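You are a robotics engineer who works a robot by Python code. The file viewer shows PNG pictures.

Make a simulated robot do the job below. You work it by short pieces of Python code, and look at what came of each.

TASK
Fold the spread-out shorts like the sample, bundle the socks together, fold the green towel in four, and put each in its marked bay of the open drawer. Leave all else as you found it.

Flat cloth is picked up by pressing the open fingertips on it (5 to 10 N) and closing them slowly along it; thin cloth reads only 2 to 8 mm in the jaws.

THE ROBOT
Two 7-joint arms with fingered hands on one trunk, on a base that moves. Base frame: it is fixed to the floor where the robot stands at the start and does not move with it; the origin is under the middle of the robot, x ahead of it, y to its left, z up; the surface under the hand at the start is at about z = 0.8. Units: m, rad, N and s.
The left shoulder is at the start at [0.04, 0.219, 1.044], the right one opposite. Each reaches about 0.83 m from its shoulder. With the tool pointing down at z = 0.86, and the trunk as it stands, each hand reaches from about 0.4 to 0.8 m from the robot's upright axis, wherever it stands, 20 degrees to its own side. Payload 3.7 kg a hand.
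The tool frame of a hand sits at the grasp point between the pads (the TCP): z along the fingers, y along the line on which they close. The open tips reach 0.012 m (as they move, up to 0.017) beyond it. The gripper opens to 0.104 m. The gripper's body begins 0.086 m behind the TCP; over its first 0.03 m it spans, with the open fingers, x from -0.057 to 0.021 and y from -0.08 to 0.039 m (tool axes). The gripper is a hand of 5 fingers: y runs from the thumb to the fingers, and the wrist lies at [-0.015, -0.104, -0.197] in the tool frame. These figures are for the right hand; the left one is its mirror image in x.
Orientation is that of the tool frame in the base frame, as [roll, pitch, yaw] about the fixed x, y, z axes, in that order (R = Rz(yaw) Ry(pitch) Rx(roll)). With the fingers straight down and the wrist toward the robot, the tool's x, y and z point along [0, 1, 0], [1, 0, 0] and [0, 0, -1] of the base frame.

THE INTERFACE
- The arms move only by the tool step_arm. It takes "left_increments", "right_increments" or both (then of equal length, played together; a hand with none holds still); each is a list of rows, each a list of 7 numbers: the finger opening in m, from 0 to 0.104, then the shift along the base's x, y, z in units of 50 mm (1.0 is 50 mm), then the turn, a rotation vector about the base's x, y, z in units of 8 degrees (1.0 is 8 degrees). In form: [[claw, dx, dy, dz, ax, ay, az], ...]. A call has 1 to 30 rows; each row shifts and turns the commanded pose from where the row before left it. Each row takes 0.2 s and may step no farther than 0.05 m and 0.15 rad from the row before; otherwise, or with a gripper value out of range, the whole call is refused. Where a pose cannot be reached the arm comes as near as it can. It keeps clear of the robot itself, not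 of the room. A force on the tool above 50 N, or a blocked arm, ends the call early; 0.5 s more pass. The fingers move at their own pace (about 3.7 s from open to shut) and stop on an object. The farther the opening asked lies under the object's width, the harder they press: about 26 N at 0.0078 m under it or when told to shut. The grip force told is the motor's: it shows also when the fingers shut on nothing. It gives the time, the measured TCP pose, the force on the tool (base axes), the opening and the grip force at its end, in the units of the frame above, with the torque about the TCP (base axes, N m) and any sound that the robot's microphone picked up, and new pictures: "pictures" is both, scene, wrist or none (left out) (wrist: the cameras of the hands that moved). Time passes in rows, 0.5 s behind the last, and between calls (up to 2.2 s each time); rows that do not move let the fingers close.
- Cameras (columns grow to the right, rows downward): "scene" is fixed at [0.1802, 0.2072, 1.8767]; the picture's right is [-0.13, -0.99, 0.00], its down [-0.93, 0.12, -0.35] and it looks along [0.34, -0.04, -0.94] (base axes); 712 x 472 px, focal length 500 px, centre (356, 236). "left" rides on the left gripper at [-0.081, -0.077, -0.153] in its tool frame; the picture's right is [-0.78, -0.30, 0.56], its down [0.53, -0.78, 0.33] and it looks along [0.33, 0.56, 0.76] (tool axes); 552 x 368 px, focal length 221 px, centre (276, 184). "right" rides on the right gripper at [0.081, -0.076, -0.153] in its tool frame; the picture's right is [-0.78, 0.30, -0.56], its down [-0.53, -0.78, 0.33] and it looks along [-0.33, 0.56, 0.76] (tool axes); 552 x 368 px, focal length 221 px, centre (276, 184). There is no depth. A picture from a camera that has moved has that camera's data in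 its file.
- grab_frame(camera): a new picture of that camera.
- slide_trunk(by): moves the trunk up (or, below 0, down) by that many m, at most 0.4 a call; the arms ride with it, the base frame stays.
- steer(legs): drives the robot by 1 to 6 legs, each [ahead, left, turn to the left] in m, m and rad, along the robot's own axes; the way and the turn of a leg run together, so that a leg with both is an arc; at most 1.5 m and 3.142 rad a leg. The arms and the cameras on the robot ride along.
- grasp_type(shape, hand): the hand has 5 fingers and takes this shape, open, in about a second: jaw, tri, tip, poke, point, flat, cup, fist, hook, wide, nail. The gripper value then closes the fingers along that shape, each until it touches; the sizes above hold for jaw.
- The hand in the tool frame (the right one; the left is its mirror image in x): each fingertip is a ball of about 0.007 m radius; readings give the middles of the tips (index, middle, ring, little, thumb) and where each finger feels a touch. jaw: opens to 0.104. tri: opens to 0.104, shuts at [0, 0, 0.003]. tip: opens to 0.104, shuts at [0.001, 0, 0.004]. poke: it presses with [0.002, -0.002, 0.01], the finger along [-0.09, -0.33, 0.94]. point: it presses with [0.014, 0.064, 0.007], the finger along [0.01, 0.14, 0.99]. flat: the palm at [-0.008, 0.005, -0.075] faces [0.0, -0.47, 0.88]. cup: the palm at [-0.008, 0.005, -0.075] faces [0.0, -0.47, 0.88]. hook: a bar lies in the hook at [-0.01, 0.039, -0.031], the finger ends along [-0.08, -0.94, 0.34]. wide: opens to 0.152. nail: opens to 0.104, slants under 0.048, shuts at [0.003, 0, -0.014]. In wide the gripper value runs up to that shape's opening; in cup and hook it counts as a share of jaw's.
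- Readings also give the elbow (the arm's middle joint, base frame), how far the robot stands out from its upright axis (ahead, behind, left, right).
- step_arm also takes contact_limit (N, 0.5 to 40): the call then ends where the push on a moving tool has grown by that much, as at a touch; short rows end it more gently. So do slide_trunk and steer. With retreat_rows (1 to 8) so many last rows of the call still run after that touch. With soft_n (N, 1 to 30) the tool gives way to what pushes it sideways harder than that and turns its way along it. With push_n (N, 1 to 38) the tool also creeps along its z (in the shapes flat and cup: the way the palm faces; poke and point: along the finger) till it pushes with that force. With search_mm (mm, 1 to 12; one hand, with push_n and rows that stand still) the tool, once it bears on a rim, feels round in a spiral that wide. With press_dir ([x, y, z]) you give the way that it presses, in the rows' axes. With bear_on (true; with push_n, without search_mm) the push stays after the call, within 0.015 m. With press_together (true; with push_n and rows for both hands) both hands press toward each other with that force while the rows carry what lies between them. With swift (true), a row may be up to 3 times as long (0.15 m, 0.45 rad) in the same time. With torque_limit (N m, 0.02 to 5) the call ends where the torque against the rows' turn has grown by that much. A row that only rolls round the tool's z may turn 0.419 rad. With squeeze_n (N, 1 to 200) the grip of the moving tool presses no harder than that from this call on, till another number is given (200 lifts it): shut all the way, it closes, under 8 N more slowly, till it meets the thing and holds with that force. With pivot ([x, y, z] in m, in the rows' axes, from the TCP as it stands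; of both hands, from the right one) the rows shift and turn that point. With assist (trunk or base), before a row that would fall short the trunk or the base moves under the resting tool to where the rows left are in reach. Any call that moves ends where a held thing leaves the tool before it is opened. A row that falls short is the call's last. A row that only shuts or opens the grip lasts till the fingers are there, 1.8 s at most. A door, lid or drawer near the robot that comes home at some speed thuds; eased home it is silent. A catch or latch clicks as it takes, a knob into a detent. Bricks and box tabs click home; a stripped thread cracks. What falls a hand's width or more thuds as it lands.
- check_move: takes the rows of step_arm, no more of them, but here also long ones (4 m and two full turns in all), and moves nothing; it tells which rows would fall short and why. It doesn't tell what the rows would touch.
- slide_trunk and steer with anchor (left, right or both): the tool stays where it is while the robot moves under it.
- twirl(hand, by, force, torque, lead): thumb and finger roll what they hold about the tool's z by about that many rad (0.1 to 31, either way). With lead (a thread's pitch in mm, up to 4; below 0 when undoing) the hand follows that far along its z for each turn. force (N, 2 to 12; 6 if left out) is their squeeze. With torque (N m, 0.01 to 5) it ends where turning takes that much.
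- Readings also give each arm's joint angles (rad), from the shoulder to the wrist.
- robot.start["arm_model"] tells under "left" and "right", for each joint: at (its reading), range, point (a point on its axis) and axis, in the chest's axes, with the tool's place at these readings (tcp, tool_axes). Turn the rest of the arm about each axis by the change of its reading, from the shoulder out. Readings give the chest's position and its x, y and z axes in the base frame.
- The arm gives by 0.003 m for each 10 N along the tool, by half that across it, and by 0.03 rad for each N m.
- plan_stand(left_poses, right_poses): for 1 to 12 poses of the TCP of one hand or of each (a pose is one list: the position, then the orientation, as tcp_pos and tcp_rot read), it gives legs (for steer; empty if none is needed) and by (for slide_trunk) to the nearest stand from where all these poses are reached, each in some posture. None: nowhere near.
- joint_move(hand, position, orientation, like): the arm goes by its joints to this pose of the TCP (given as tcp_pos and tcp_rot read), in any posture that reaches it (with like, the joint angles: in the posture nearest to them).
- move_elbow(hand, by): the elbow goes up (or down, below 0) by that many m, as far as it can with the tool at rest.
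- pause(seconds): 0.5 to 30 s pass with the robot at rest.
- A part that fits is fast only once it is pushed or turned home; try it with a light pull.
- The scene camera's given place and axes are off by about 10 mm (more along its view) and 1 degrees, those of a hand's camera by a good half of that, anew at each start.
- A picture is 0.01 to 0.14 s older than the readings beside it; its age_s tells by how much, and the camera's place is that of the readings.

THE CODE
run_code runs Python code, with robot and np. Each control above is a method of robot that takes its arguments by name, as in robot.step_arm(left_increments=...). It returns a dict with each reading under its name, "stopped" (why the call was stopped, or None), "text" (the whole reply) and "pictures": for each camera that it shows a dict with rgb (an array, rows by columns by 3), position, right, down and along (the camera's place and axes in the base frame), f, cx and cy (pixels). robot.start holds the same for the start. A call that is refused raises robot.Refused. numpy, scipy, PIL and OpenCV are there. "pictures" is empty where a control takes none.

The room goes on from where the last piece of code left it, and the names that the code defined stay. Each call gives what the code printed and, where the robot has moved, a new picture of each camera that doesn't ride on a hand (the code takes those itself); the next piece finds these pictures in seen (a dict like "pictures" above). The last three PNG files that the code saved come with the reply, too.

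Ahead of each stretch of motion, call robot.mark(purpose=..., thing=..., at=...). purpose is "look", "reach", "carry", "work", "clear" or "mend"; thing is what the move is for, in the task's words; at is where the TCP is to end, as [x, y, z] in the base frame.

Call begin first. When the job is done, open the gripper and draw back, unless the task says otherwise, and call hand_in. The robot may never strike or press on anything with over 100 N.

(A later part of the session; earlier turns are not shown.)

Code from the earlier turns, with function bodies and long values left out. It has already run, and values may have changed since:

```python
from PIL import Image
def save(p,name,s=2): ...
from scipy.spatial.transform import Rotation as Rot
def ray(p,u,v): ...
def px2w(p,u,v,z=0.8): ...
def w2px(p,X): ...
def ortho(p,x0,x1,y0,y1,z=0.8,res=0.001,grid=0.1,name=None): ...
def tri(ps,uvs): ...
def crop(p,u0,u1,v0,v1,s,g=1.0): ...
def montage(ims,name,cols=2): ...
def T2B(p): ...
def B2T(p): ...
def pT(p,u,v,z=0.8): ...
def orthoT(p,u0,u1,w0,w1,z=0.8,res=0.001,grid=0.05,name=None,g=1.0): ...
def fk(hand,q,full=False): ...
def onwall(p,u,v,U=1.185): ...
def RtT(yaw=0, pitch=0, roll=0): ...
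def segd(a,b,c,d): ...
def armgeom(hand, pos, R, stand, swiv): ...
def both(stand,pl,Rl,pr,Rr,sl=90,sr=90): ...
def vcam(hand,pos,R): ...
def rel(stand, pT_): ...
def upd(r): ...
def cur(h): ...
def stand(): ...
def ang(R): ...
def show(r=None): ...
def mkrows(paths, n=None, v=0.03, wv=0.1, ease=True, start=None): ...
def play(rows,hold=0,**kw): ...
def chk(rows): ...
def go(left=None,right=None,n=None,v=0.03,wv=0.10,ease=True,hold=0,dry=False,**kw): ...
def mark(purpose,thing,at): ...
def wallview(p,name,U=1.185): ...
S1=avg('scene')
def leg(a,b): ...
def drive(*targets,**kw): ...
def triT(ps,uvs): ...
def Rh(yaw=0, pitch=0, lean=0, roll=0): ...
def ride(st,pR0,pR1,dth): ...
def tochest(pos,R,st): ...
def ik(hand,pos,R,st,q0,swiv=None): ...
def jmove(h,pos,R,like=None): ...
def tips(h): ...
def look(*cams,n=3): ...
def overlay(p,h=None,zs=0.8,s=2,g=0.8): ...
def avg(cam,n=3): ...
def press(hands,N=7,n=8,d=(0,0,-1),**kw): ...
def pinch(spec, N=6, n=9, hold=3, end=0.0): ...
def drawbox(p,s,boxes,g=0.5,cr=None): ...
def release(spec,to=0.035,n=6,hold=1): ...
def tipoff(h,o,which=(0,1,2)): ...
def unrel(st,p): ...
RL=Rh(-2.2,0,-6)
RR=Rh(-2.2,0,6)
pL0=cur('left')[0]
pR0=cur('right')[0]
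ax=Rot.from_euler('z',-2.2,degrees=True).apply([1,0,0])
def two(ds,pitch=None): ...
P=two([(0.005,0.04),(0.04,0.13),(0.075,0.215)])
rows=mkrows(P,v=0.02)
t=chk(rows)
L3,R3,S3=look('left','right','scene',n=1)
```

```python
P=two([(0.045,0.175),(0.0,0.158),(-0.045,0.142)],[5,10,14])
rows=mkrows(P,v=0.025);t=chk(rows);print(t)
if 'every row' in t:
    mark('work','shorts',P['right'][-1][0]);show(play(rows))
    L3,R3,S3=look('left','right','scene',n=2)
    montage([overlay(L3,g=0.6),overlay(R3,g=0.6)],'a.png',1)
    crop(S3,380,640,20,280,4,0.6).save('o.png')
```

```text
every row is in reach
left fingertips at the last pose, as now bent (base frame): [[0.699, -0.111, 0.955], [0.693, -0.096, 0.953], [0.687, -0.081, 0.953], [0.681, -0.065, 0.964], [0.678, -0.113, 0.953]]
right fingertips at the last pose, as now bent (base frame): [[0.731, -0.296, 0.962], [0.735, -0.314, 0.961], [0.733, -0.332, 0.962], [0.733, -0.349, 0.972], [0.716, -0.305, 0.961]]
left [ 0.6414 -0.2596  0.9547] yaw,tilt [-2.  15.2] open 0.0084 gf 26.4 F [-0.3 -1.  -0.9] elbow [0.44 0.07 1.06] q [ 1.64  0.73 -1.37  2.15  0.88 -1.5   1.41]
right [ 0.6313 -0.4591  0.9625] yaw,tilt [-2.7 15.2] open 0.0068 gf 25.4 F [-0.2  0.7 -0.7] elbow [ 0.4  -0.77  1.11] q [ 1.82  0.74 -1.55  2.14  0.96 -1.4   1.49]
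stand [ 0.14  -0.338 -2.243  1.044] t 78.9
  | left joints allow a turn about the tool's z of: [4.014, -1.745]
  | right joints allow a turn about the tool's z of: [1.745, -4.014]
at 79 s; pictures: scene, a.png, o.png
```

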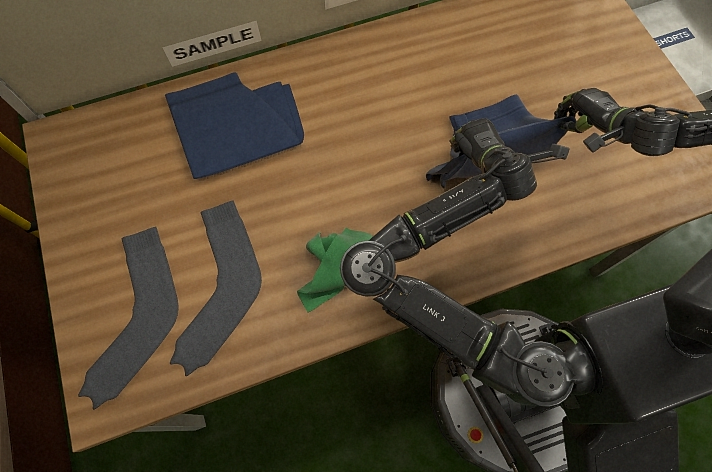

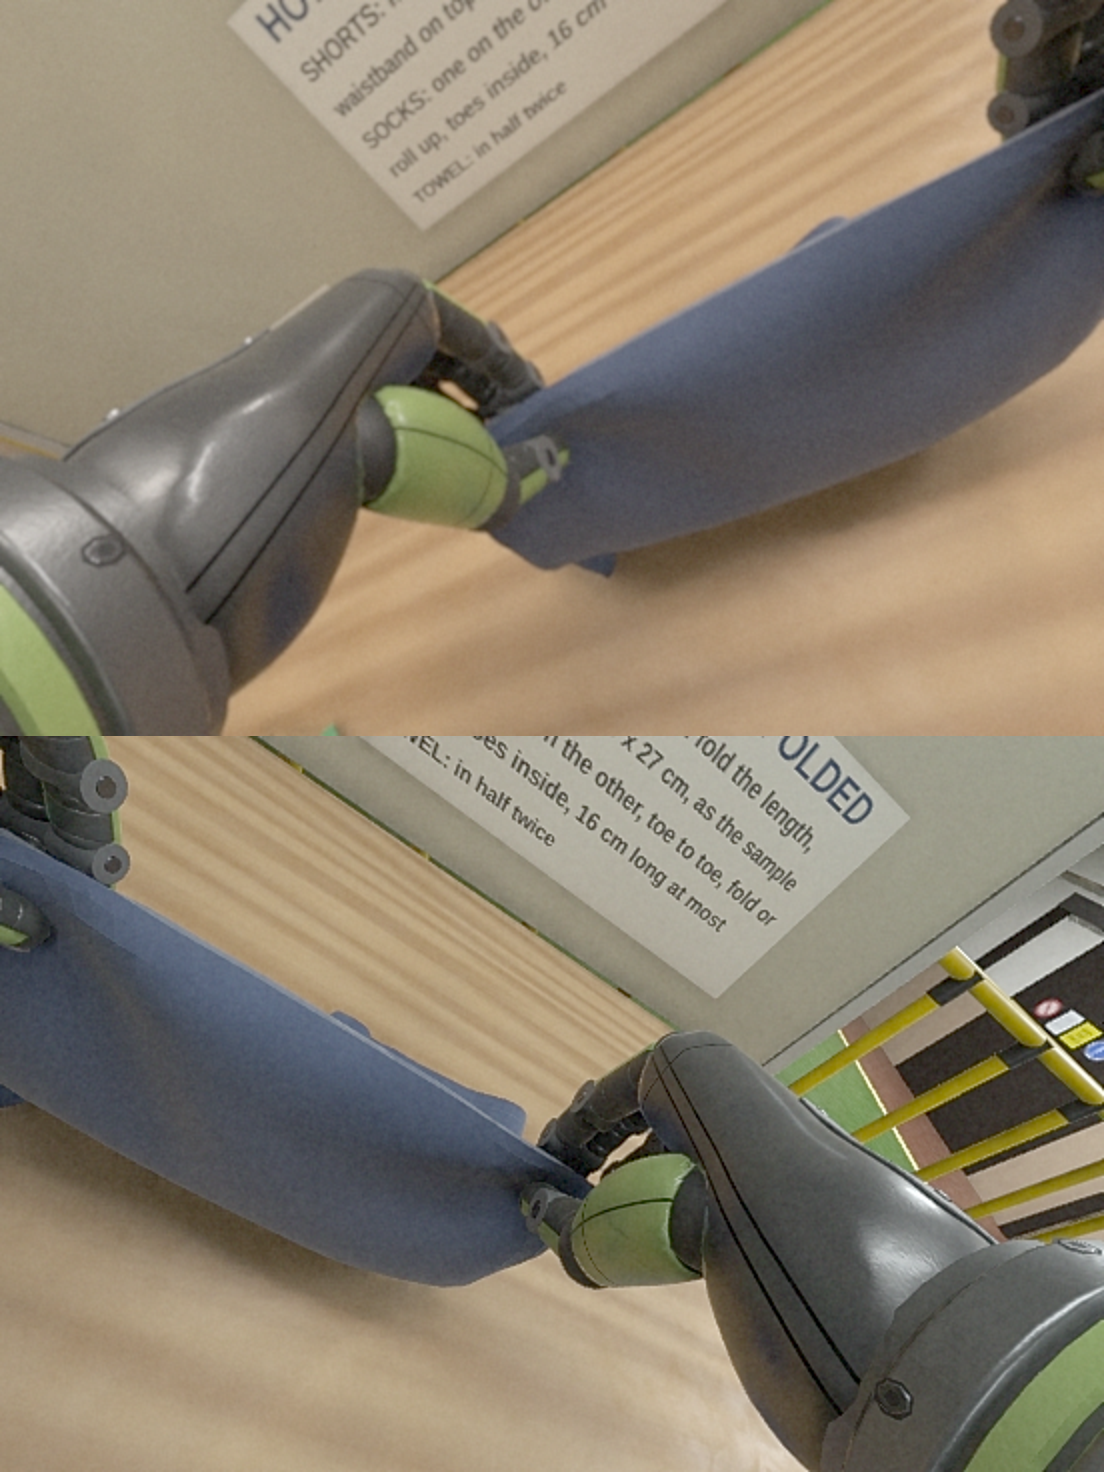

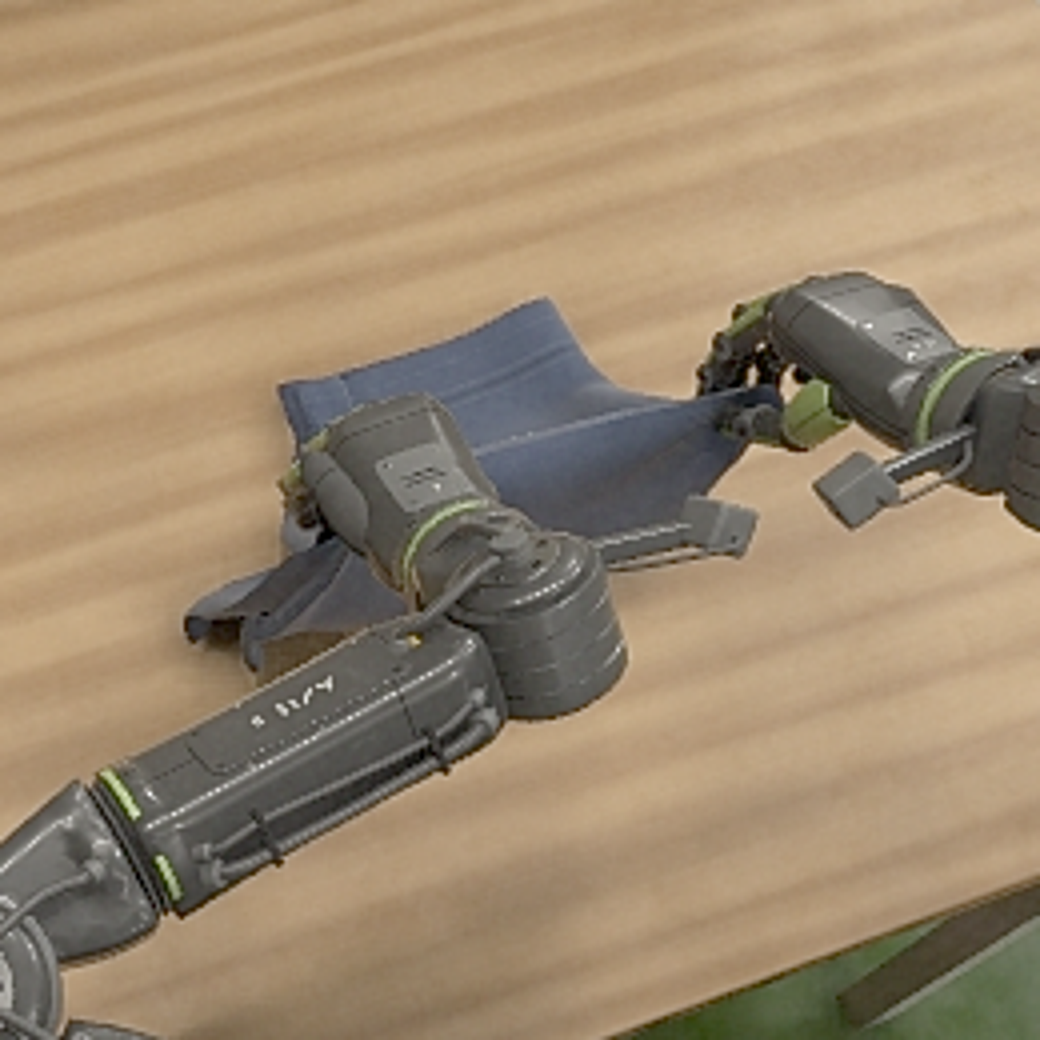

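```python
P=two([(-0.085,0.11),(-0.112,0.075)],[18,22])
rows=mkrows(P,v=0.02);t=chk(rows);print(t)
if 'every row' in t:
    mark('work','shorts',P['right'][-1][0]-ax*0.05);show(play(rows))
    r=upd(robot.steer(legs=[[-0.055,0,0]]));show(r)
    L3,R3,S3=look('left','right','scene',n=2)
    montage([overlay(L3,g=0.6),overlay(R3,g=0.6)],'a.png',1)
    crop(S3,380,640,60,280,4,0.6).save('o.png')
```

```text
every row is in reach
left fingertips at the last pose, as now bent (base frame): [[0.633, -0.124, 0.89], [0.627, -0.109, 0.887], [0.621, -0.093, 0.887], [0.613, -0.078, 0.898], [0.612, -0.125, 0.885]]
right fingertips at the last pose, as now bent (base frame): [[0.668, -0.311, 0.898], [0.67, -0.326, 0.896], [0.668, -0.344, 0.896], [0.668, -0.361, 0.906], [0.652, -0.318, 0.895]]
left [ 0.5732 -0.2571  0.8879] yaw,tilt [-2.5 22.5] open 0.0082 gf 25.8 F [ 0.2 -0.6 -0.6] elbow [0.44 0.08 1.02] q [ 1.48  0.78 -1.54  2.49  0.46 -1.62  1.68]
right [ 0.5663 -0.4568  0.895 ] yaw,tilt [-2.  22.6] open 0.0068 gf 26.3 F [-0.2  0.5 -0.7] elbow [ 0.4  -0.78  1.07] q [ 1.66  0.78 -1.7   2.49  0.52 -1.56  1.78]
stand [ 0.14  -0.338 -2.243  1.046] t 81.0
  | left joints allow a turn about the tool's z of: [4.712, -1.222]
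  | right joints allow a turn about the tool's z of: [1.222, -1.222]
left [ 0.5182 -0.2544  0.888 ] yaw,tilt [-2.4 22.8] open 0.0074 gf 25.6 F [-0.4 -0.2 -0.5] elbow [0.38 0.08 1.02] q [ 1.47  0.78 -1.54  2.49  0.46 -1.62  1.68]
right [ 0.5113 -0.4541  0.8954] yaw,tilt [-2.2 22.7] open 0.0068 gf 26.2 F [-0.4  0.6 -0.5] elbow [ 0.35 -0.77  1.06] q [ 1.66  0.78 -1.7   2.49  0.52 -1.56  1.78]
stand [ 0.084 -0.336 -2.358  1.046] t 82.6
at 83 s; pictures: scene, a.png, o.png
```

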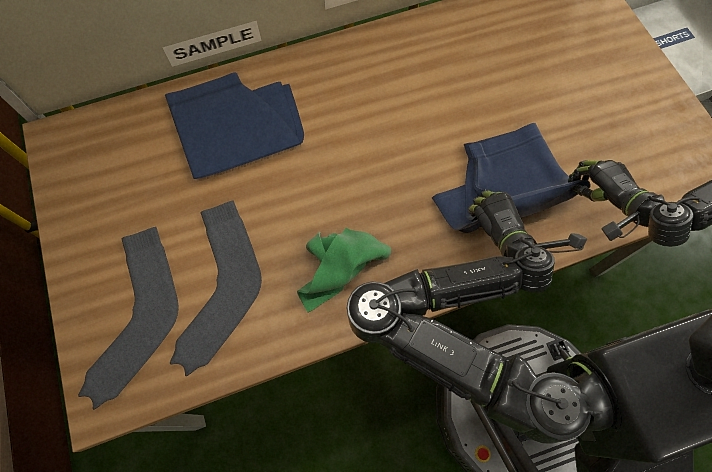

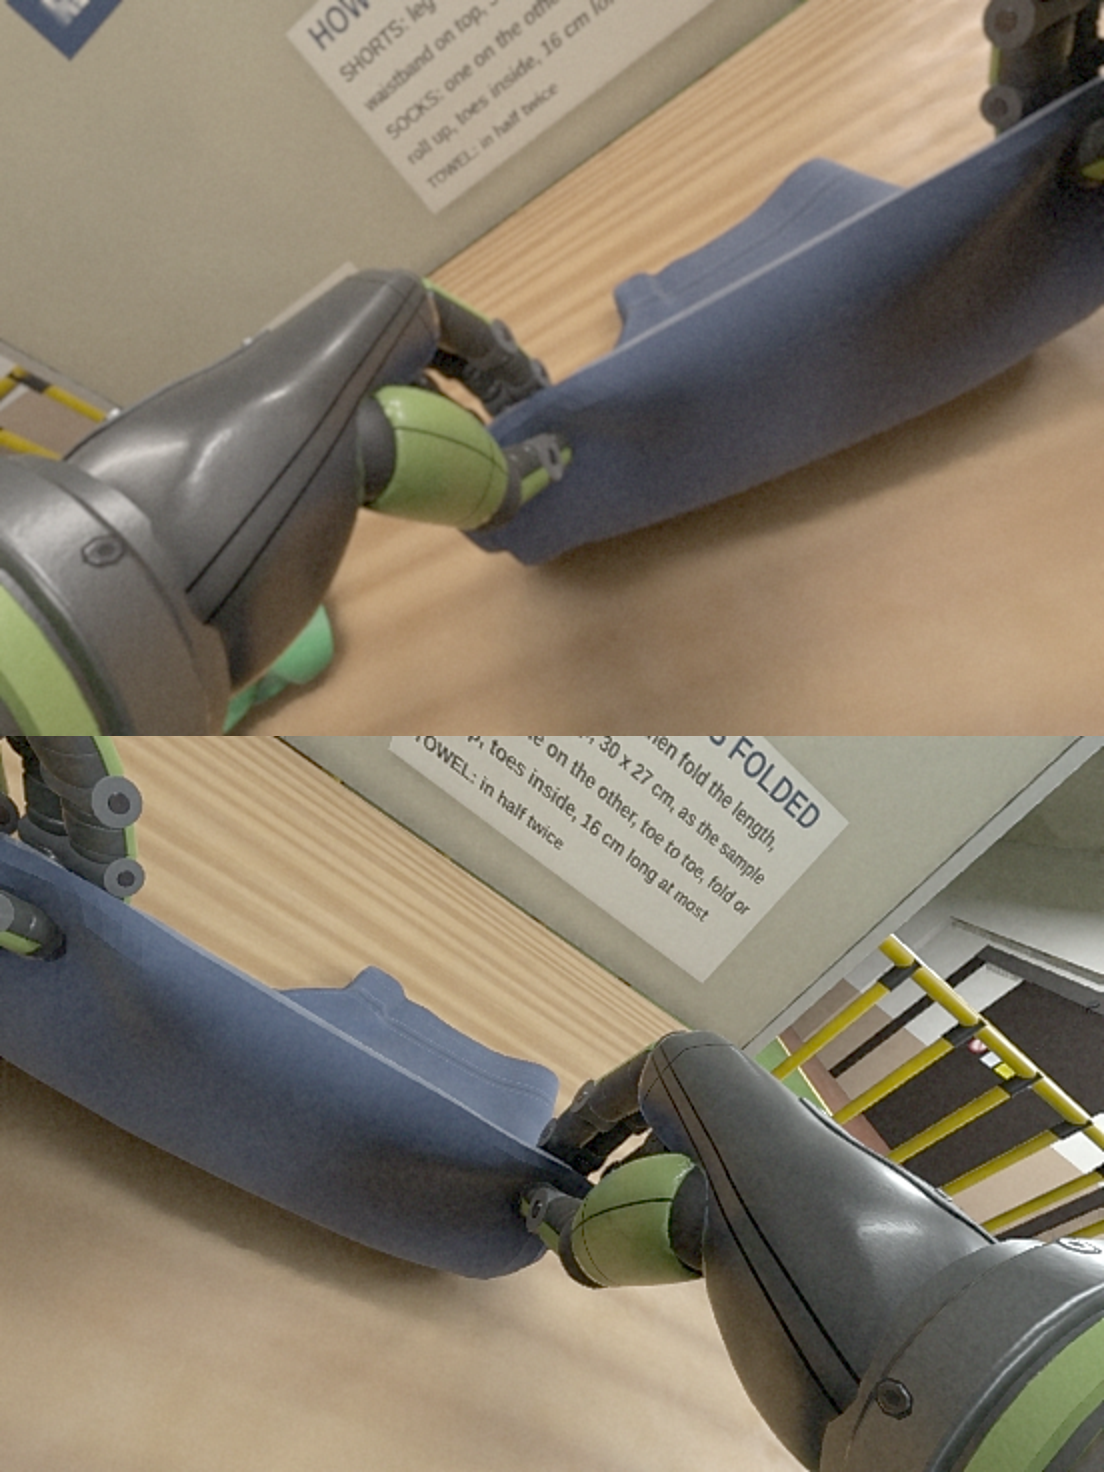

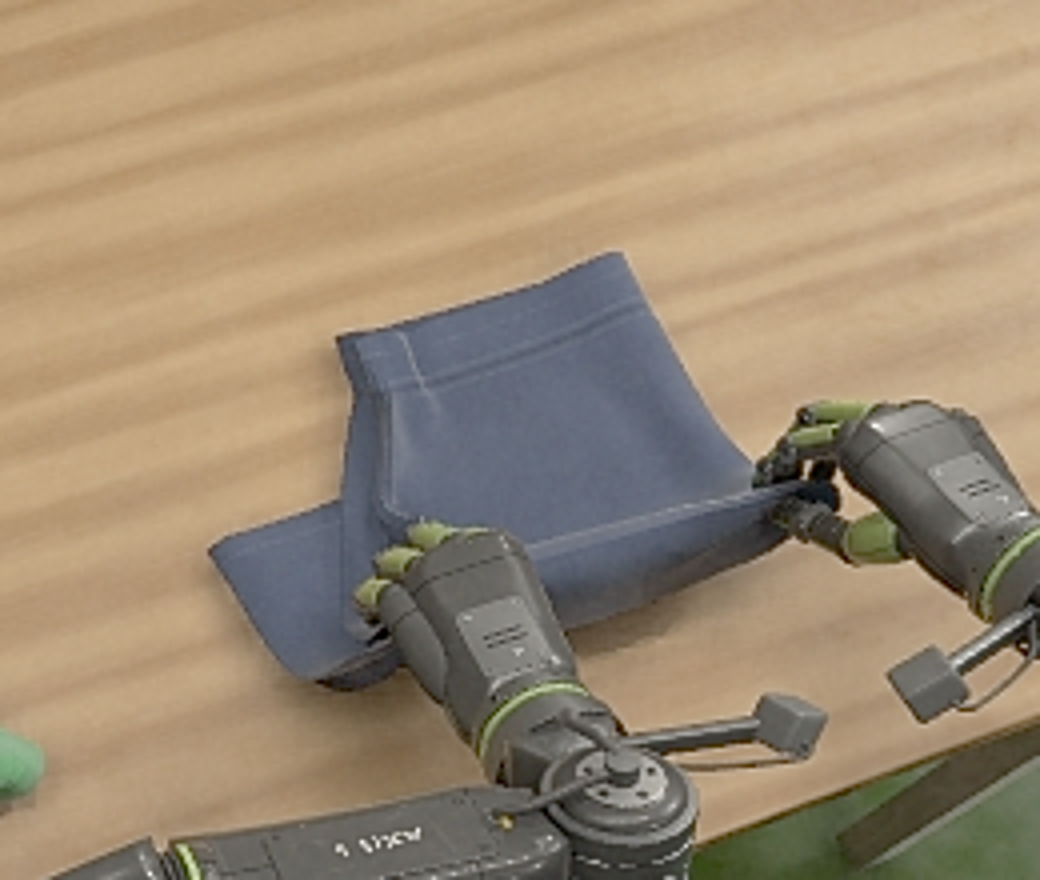

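```python
mark('work','shorts',(0.452,-0.452,0.835))
r=upd(robot.steer(legs=[[-0.075,0,0]],anchor='both'));show(r)
P=two([(-0.20,0.048),(-0.226,0.014)],[28,33])
rows=mkrows(P,v=0.015);t=chk(rows);print(t)
if 'every row' in t:
    show(play(rows))
    L3,R3,S3=look('left','right','scene',n=2)
    montage([overlay(L3,g=0.6),overlay(R3,g=0.6)],'a.png',1)
    orthoT(S3,0.35,0.85,-0.65,-0.05,name='o.png',res=0.0006,g=0.6);
```

```text
left [ 0.519  -0.2547  0.8885] yaw,tilt [-2.5 22.7] open 0.0072 gf 26.0 F [-0.2 -0.3 -0.4] elbow [0.31 0.08 1.03] q [ 1.48  0.76 -1.53  2.23  0.49 -1.4   1.56]
right [ 0.512  -0.4541  0.8952] yaw,tilt [-2.2 22.7] open 0.0068 gf 26.1 F [-0.3 -0.1 -0.2] elbow [ 0.28 -0.77  1.07] q [ 1.67  0.76 -1.71  2.22  0.54 -1.34  1.66]
stand [ 0.009 -0.332 -2.644  1.046] t 85.3
every row is in reach
left fingertips at the last pose, as now bent (base frame): [[0.521, -0.148, 0.831], [0.517, -0.132, 0.828], [0.508, -0.115, 0.827], [0.5, -0.1, 0.838], [0.502, -0.147, 0.823]]
right fingertips at the last pose, as now bent (base frame): [[0.555, -0.333, 0.84], [0.558, -0.348, 0.838], [0.556, -0.366, 0.837], [0.553, -0.383, 0.846], [0.54, -0.339, 0.834]]
left [ 0.4597 -0.253   0.8264] yaw,tilt [-2.2 33.2] open 0.0072 gf 26.2 F [ 0.1 -0.1  0.3] elbow [0.3  0.08 0.97] q [ 1.25  0.77 -1.74  2.43 -0.1  -1.58  1.75]
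right [ 0.4517 -0.452   0.8349] yaw,tilt [-2.1 33.5] open 0.0068 gf 26.5 F [ 0.2 -0.5  0.4] elbow [ 0.28 -0.77  1.01] q [ 1.43  0.75 -1.91  2.44 -0.04 -1.58  1.87]
stand [ 0.009 -0.332 -2.644  1.046] t 87.6
  | left joints allow a turn about the tool's z of: [1.571, -0.524]
  | right joints allow a turn about the tool's z of: [0.524, -1.571]
at 88 s; pictures: scene, a.png, o.png
```

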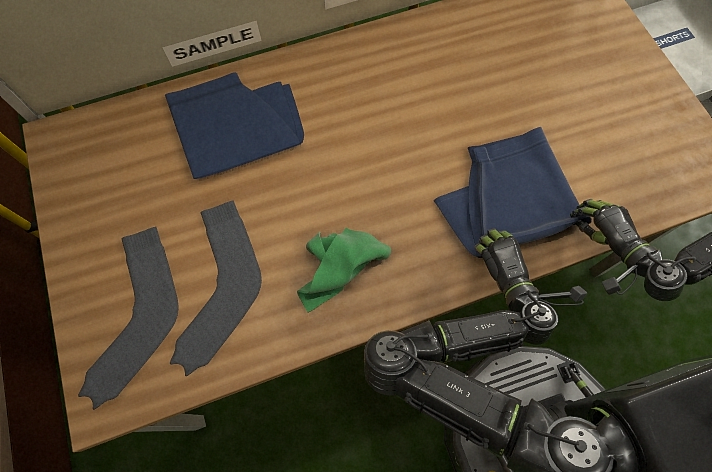

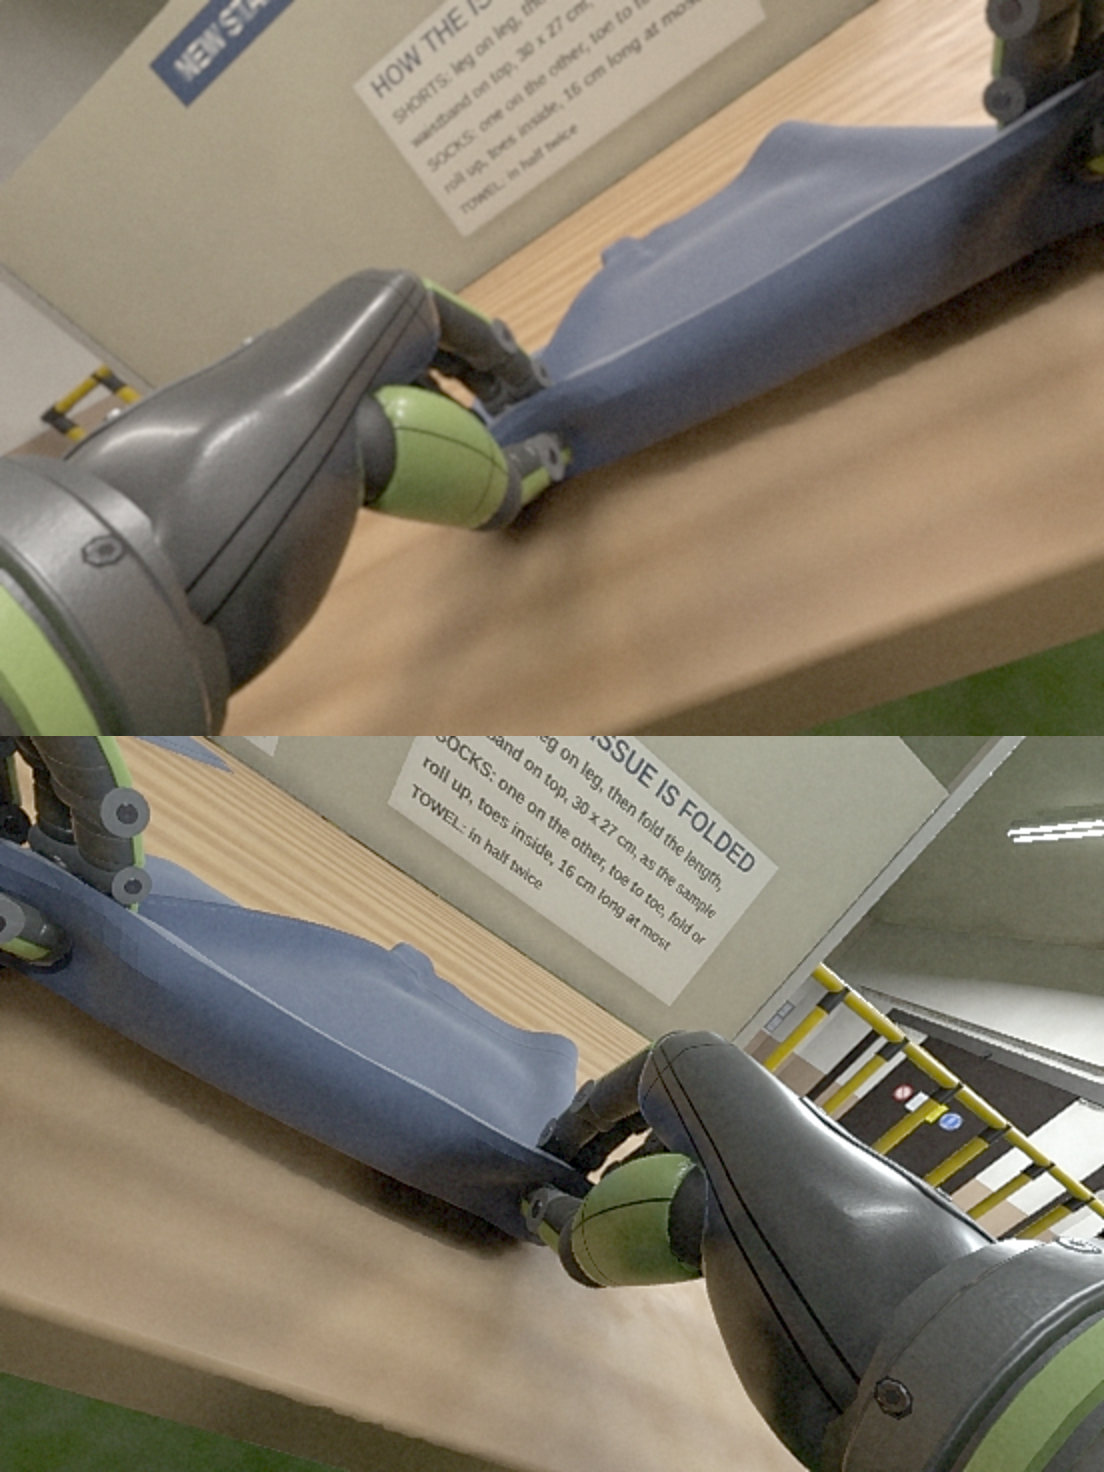

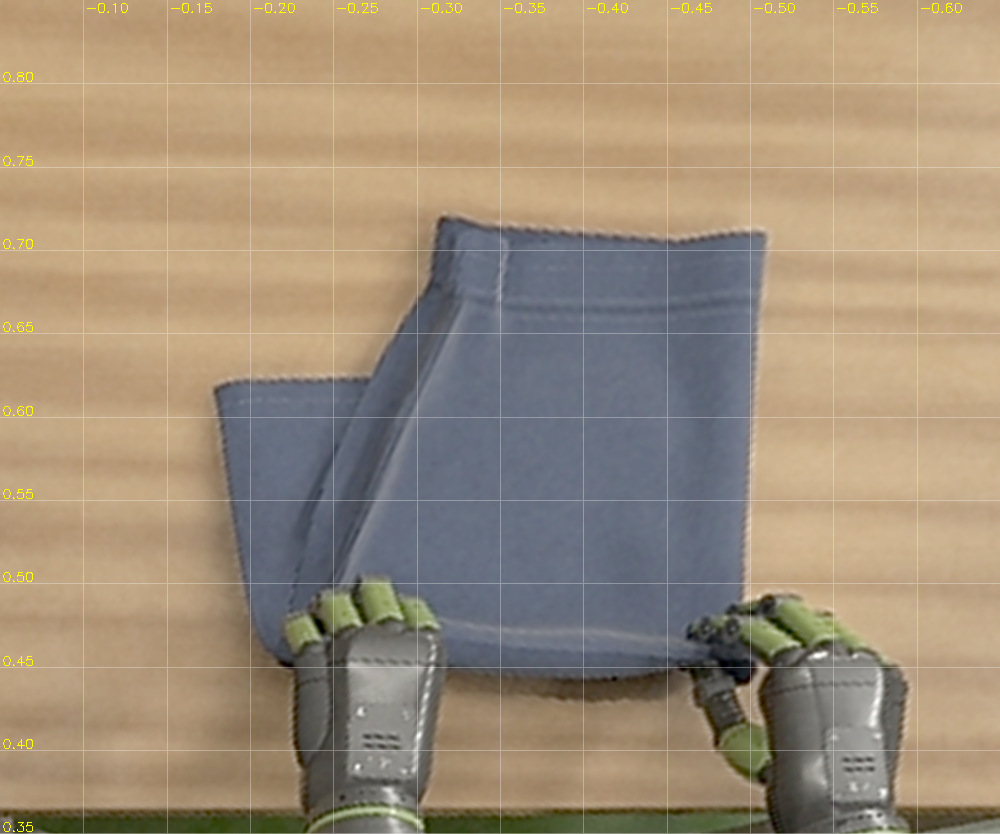

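```python
mark('clear','shorts',(0.44,-0.45,0.93))
r=release({'left':(-0.006,0,0.012),'right':(-0.006,0,0.012)},to=0.04,n=6,hold=0)
pl=cur('left')[0];pr=cur('right')[0]
P=dict(left=[(pl+[-0.004,0,0.04],Rh(-2.2,25,-5),0.06),((0.50,-0.15,0.94),Rh(-10,0,0))],right=[(pr+[-0.004,0,0.04],Rh(-2.2,25,5),0.06),((0.50,-0.52,0.94),Rh(10,0,0))])
rows=mkrows(P,v=0.025);t=chk(rows);print(t)
if 'every row' in t:
    show(play(rows))
    L3,R3,S3=look('left','right','scene',n=3)
    montage([overlay(L3,g=0.6),overlay(R3,g=0.6)],'a.png',1)
    orthoT(S3,0.35,0.85,-0.65,-0.05,name='o.png',res=0.0006,g=0.6);
    orthoT(S1,0.35,0.9,0.15,0.75,name='s.png',res=0.0005,g=0.8);
    orthoT(S3,0.35,0.9,0.15,0.75,name='s.png',res=0.0005,g=0.8);
```

```text
left [ 0.4542 -0.2528  0.8378] yaw,tilt [-2.2 33.2] open 0.04 gf 0.0 F [-0.2  0.  -0.2] elbow [0.3  0.08 0.97] q [ 1.26  0.77 -1.72  2.46 -0.07 -1.61  1.74]
right [ 0.4461 -0.4524  0.846 ] yaw,tilt [-2.1 33.4] open 0.0388 gf 0.1 F [-0.2 -0.3  0. ] elbow [ 0.28 -0.77  1.01] q [ 1.45  0.75 -1.88  2.47 -0.01 -1.61  1.86]
stand [ 0.009 -0.332 -2.644  1.046] t 89.3
  | left joints allow a turn about the tool's z of: [1.571, -0.349]
  | right joints allow a turn about the tool's z of: [0.524, -1.571]
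every row is in reach
left fingertips at the last pose, as now bent (base frame): [[0.548, -0.039, 0.937], [0.547, -0.022, 0.937], [0.546, -0.005, 0.941], [0.549, 0.01, 0.953], [0.494, -0.036, 0.938]]
right fingertips at the last pose, as now bent (base frame): [[0.626, -0.379, 0.936], [0.632, -0.395, 0.936], [0.639, -0.411, 0.939], [0.647, -0.424, 0.952], [0.577, -0.406, 0.937]]
left [ 0.5002 -0.1493  0.9411] yaw,tilt [-10.    0.4] open 0.0588 gf 0.1 F [-0.2  0.  -0.1] elbow [0.26 0.13 1.07] q [ 1.64  1.   -1.33  2.06  1.22 -1.42  0.93]
right [ 0.4997 -0.5201  0.9407] yaw,tilt [10.   0.1] open 0.0584 gf 0.1 F [-0.5 -0.3  0.2] elbow [ 0.24 -0.8   1.1 ] q [ 1.82  0.9  -1.57  1.99  1.29 -1.28  0.94]
stand [ 0.009 -0.332 -2.644  1.046] t 91.7
  | left joints allow a turn about the tool's z of: [3.491, -2.618]
  | right joints allow a turn about the tool's z of: [2.618, -3.316]
at 92 s; pictures: scene, a.png, o.png, s.png
```

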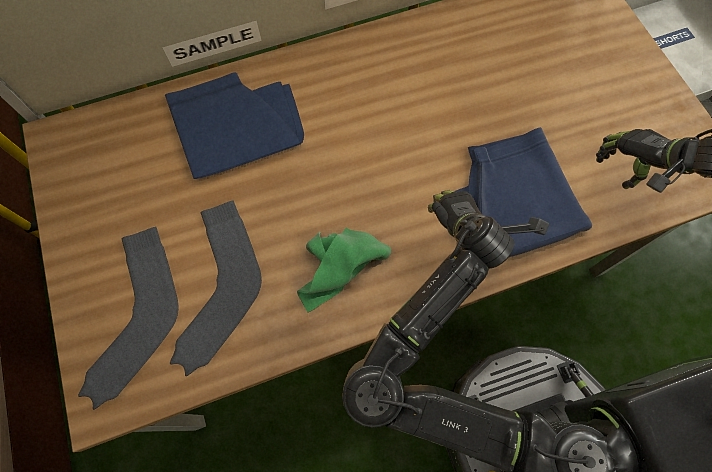

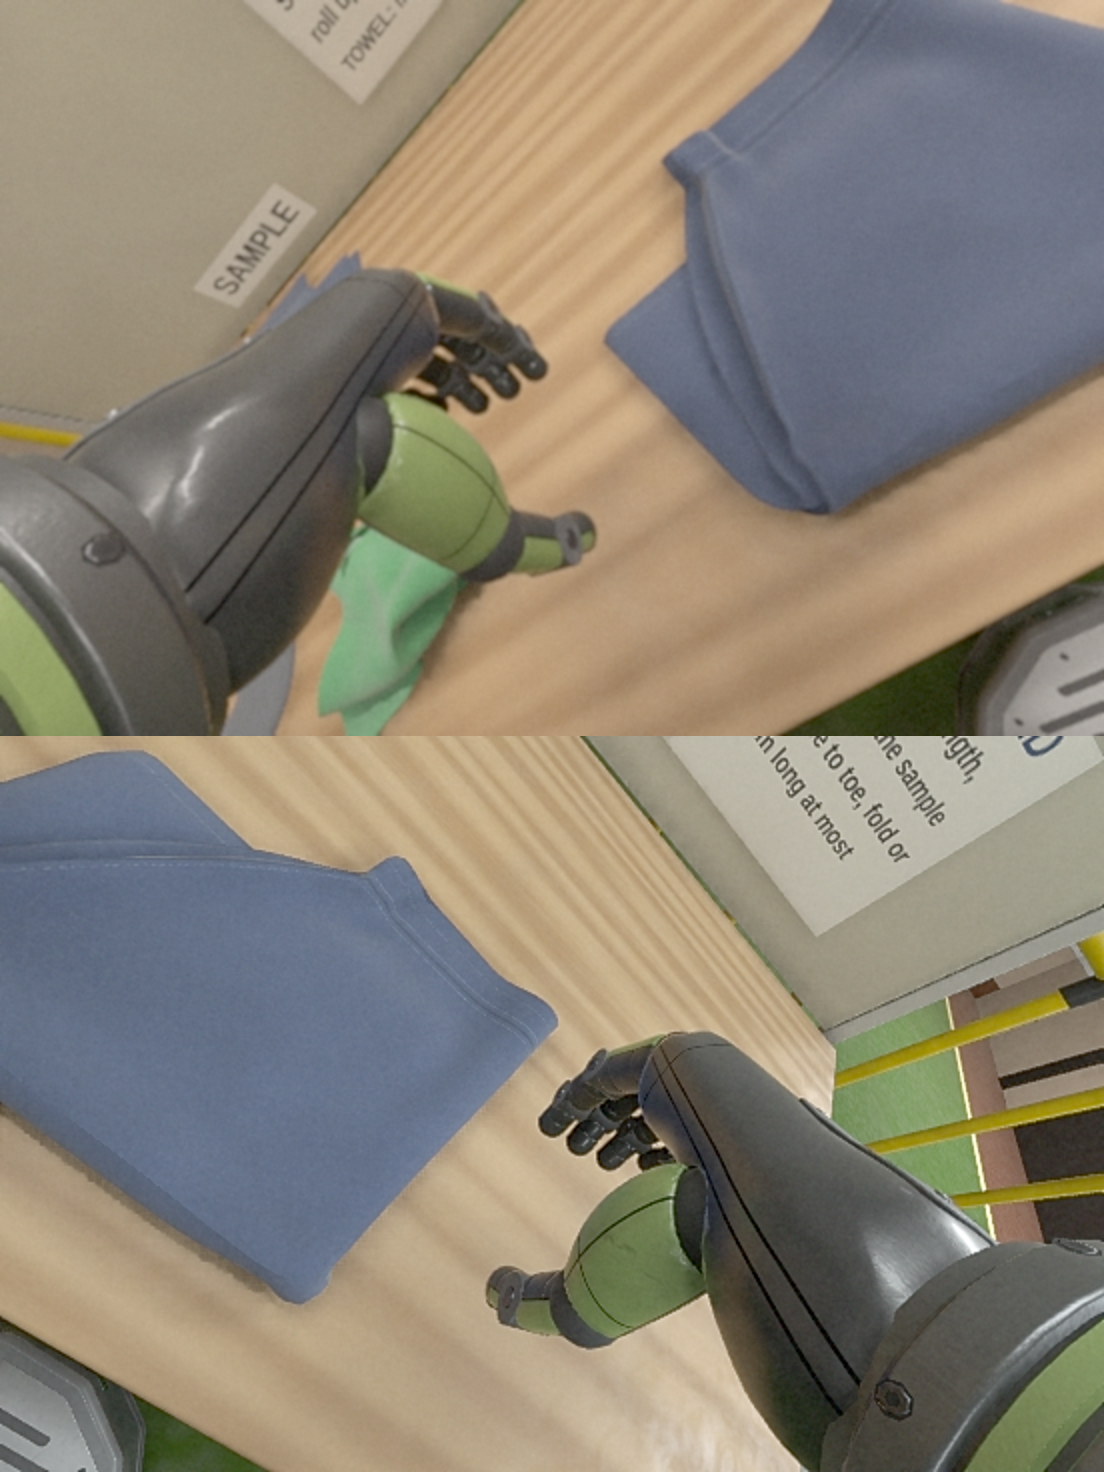

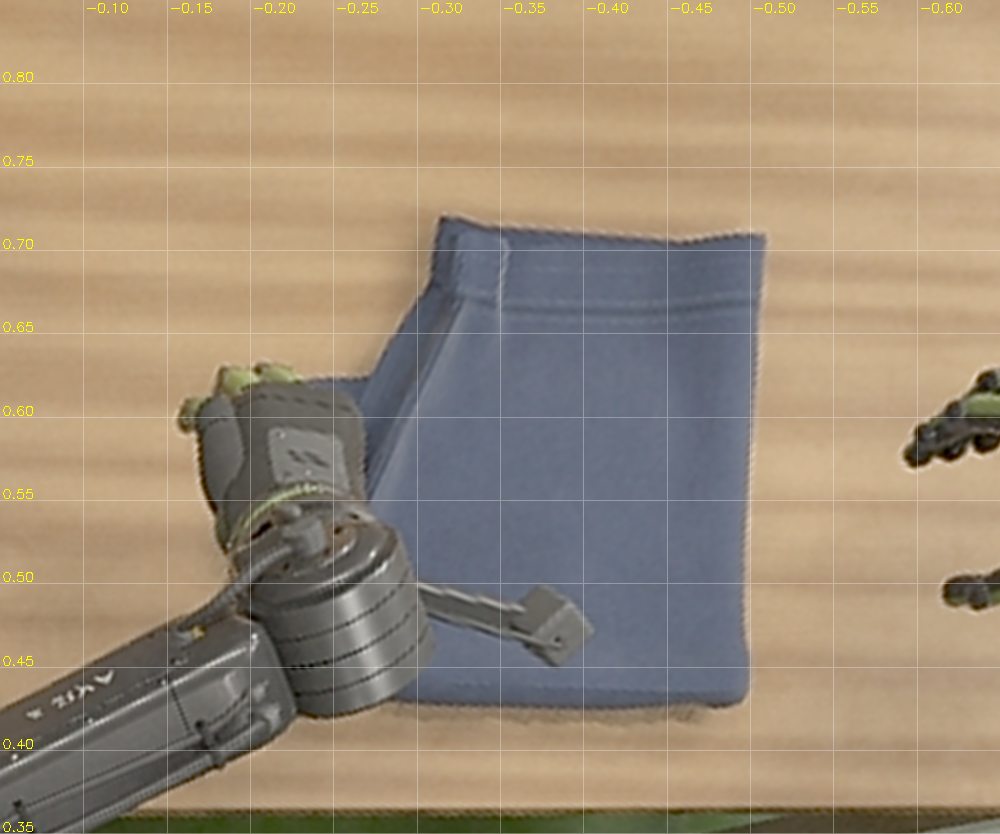

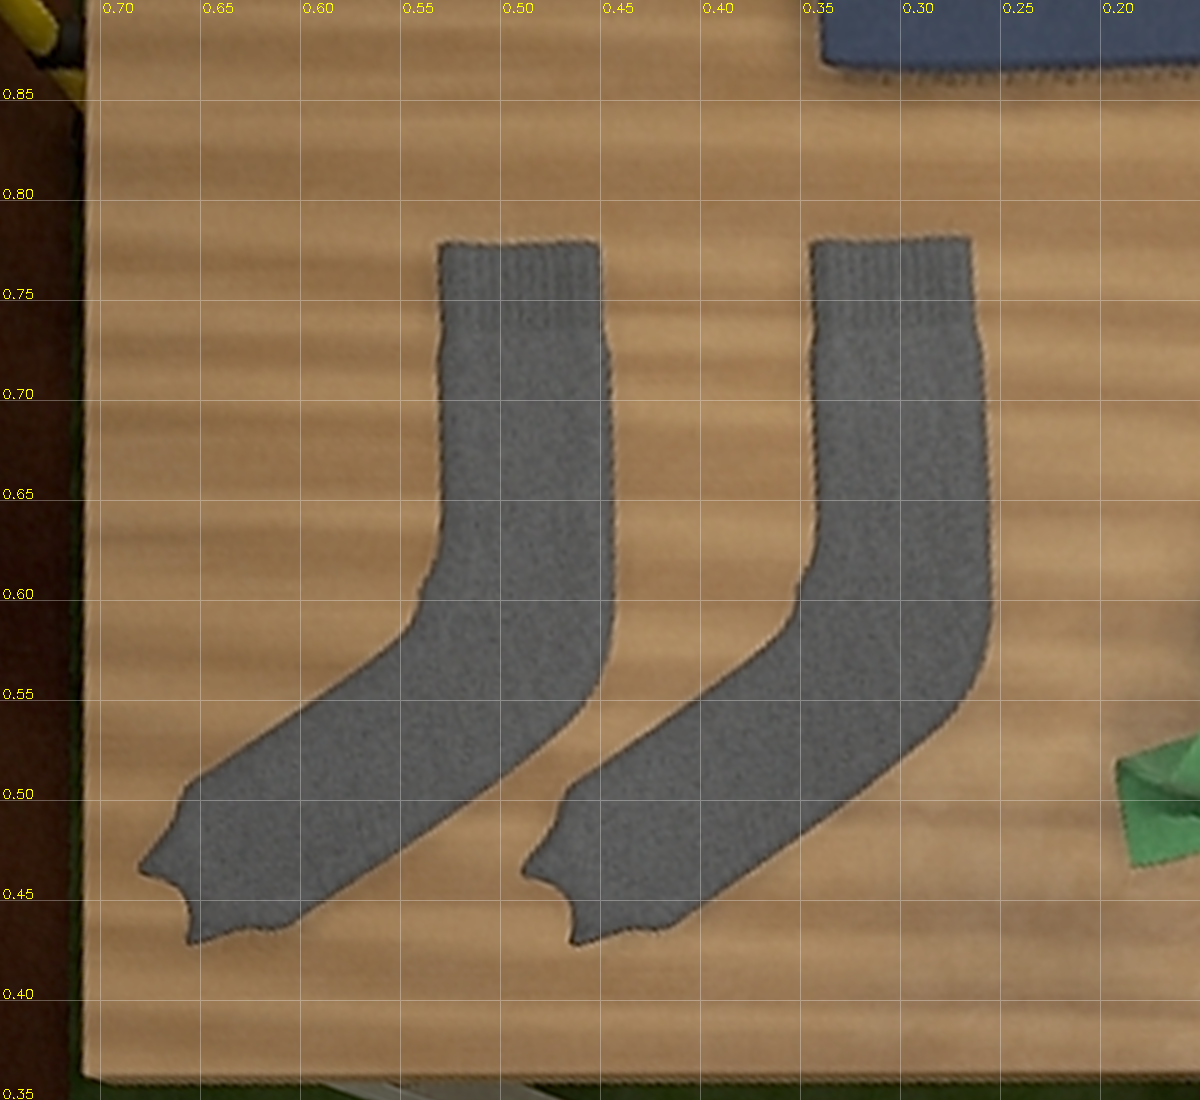

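```python
mark('reach','socks',(0.762,0.308,0.85))
r=drive((0.10,0.49,0))
fd=np.array([0.59,-0.807,0])   # foot axis, toe to heel
RL=Rh(-54,0,0);RR=Rh(3,0,0)
pL=np.array([0.452,0.468,0.85])+fd*0.03;pR=np.array([0.762,0.310,0.85])
P=dict(left=[(pL,RL,0.045)],right=[(pR,RR,0.045)])
rows=mkrows(P,v=0.032);t=chk(rows);print(t)
if 'every row' in t:
    show(play(rows));print(tips('left'));print(tips('right'))
    L3,R3,S3=look('left','right','scene',n=2)
    montage([overlay(L3,'left'),overlay(R3,'right')],'a.png',1)
    montage([Image.fromarray(orthoT(p,0.38,0.85,0.2,0.72,res=0.0008,g=0.8)) for p in (L3,R3)],'o.png')
```

```text
legs [[0.072 0.824 0.046]]
left [0.5662 0.7078 0.9413] yaw,tilt [-6.5  0.4] open 0.0588 gf 0.1 F [-0.2 -0.2  0.1] elbow [0.31 0.97 1.07] q [ 1.64  1.   -1.33  2.06  1.22 -1.42  0.93]
right [0.5889 0.3382 0.9404] yaw,tilt [13.6  0.1] open 0.0584 gf 0.0 F [-0.2 -0.1  0. ] elbow [0.35 0.05 1.1 ] q [ 1.82  0.9  -1.57  1.99  1.28 -1.28  0.94]
stand [0.093 0.493 1.309 1.047] t 96.5
every row is in reach
left fingertips at the last pose, as now bent (base frame): [[0.383, 0.509, 0.846], [0.394, 0.522, 0.846], [0.405, 0.535, 0.85], [0.417, 0.544, 0.862], [0.331, 0.564, 0.846]]
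right fingertips at the last pose, as now bent (base frame): [[0.708, 0.489, 0.846], [0.712, 0.472, 0.846], [0.717, 0.456, 0.849], [0.724, 0.443, 0.862], [0.637, 0.462, 0.847]]
left [0.4697 0.4441 0.8492] yaw,tilt [-54.1   0.3] open 0.0448 gf 0.0 F [-0.1  0.   0.1] elbow [0.42 0.83 1.02] q [ 1.47  0.41 -1.46  2.09  1.09 -1.19  0.76]
right [0.7623 0.3101 0.8496] yaw,tilt [3.  0.2] open 0.0456 gf 0.0 F [-0.2 -0.6  0.2] elbow [0.41 0.13 1.06] q [ 1.62  0.58 -1.64  1.23  1.21 -1.03  0.74]
stand [0.093 0.493 1.309 1.045] t 99.3
  | left joints allow a turn about the tool's z of: [3.491, -2.443]
  | right joints allow a turn about the tool's z of: [1.396, -1.047]
[[0.4819 0.4178 0.845 ]
 [0.497  0.426  0.8457]
 [0.5102 0.4365 0.849 ]
 [0.524  0.4433 0.8621]
 [0.4509 0.4693 0.8466]]
[[0.7915 0.3181 0.8448]
 [0.7936 0.3008 0.8461]
 [0.7945 0.2838 0.8488]
 [0.7964 0.2702 0.8617]
 [0.7325 0.3086 0.847 ]]
at 99 s; pictures: scene, a.png, o.png
```

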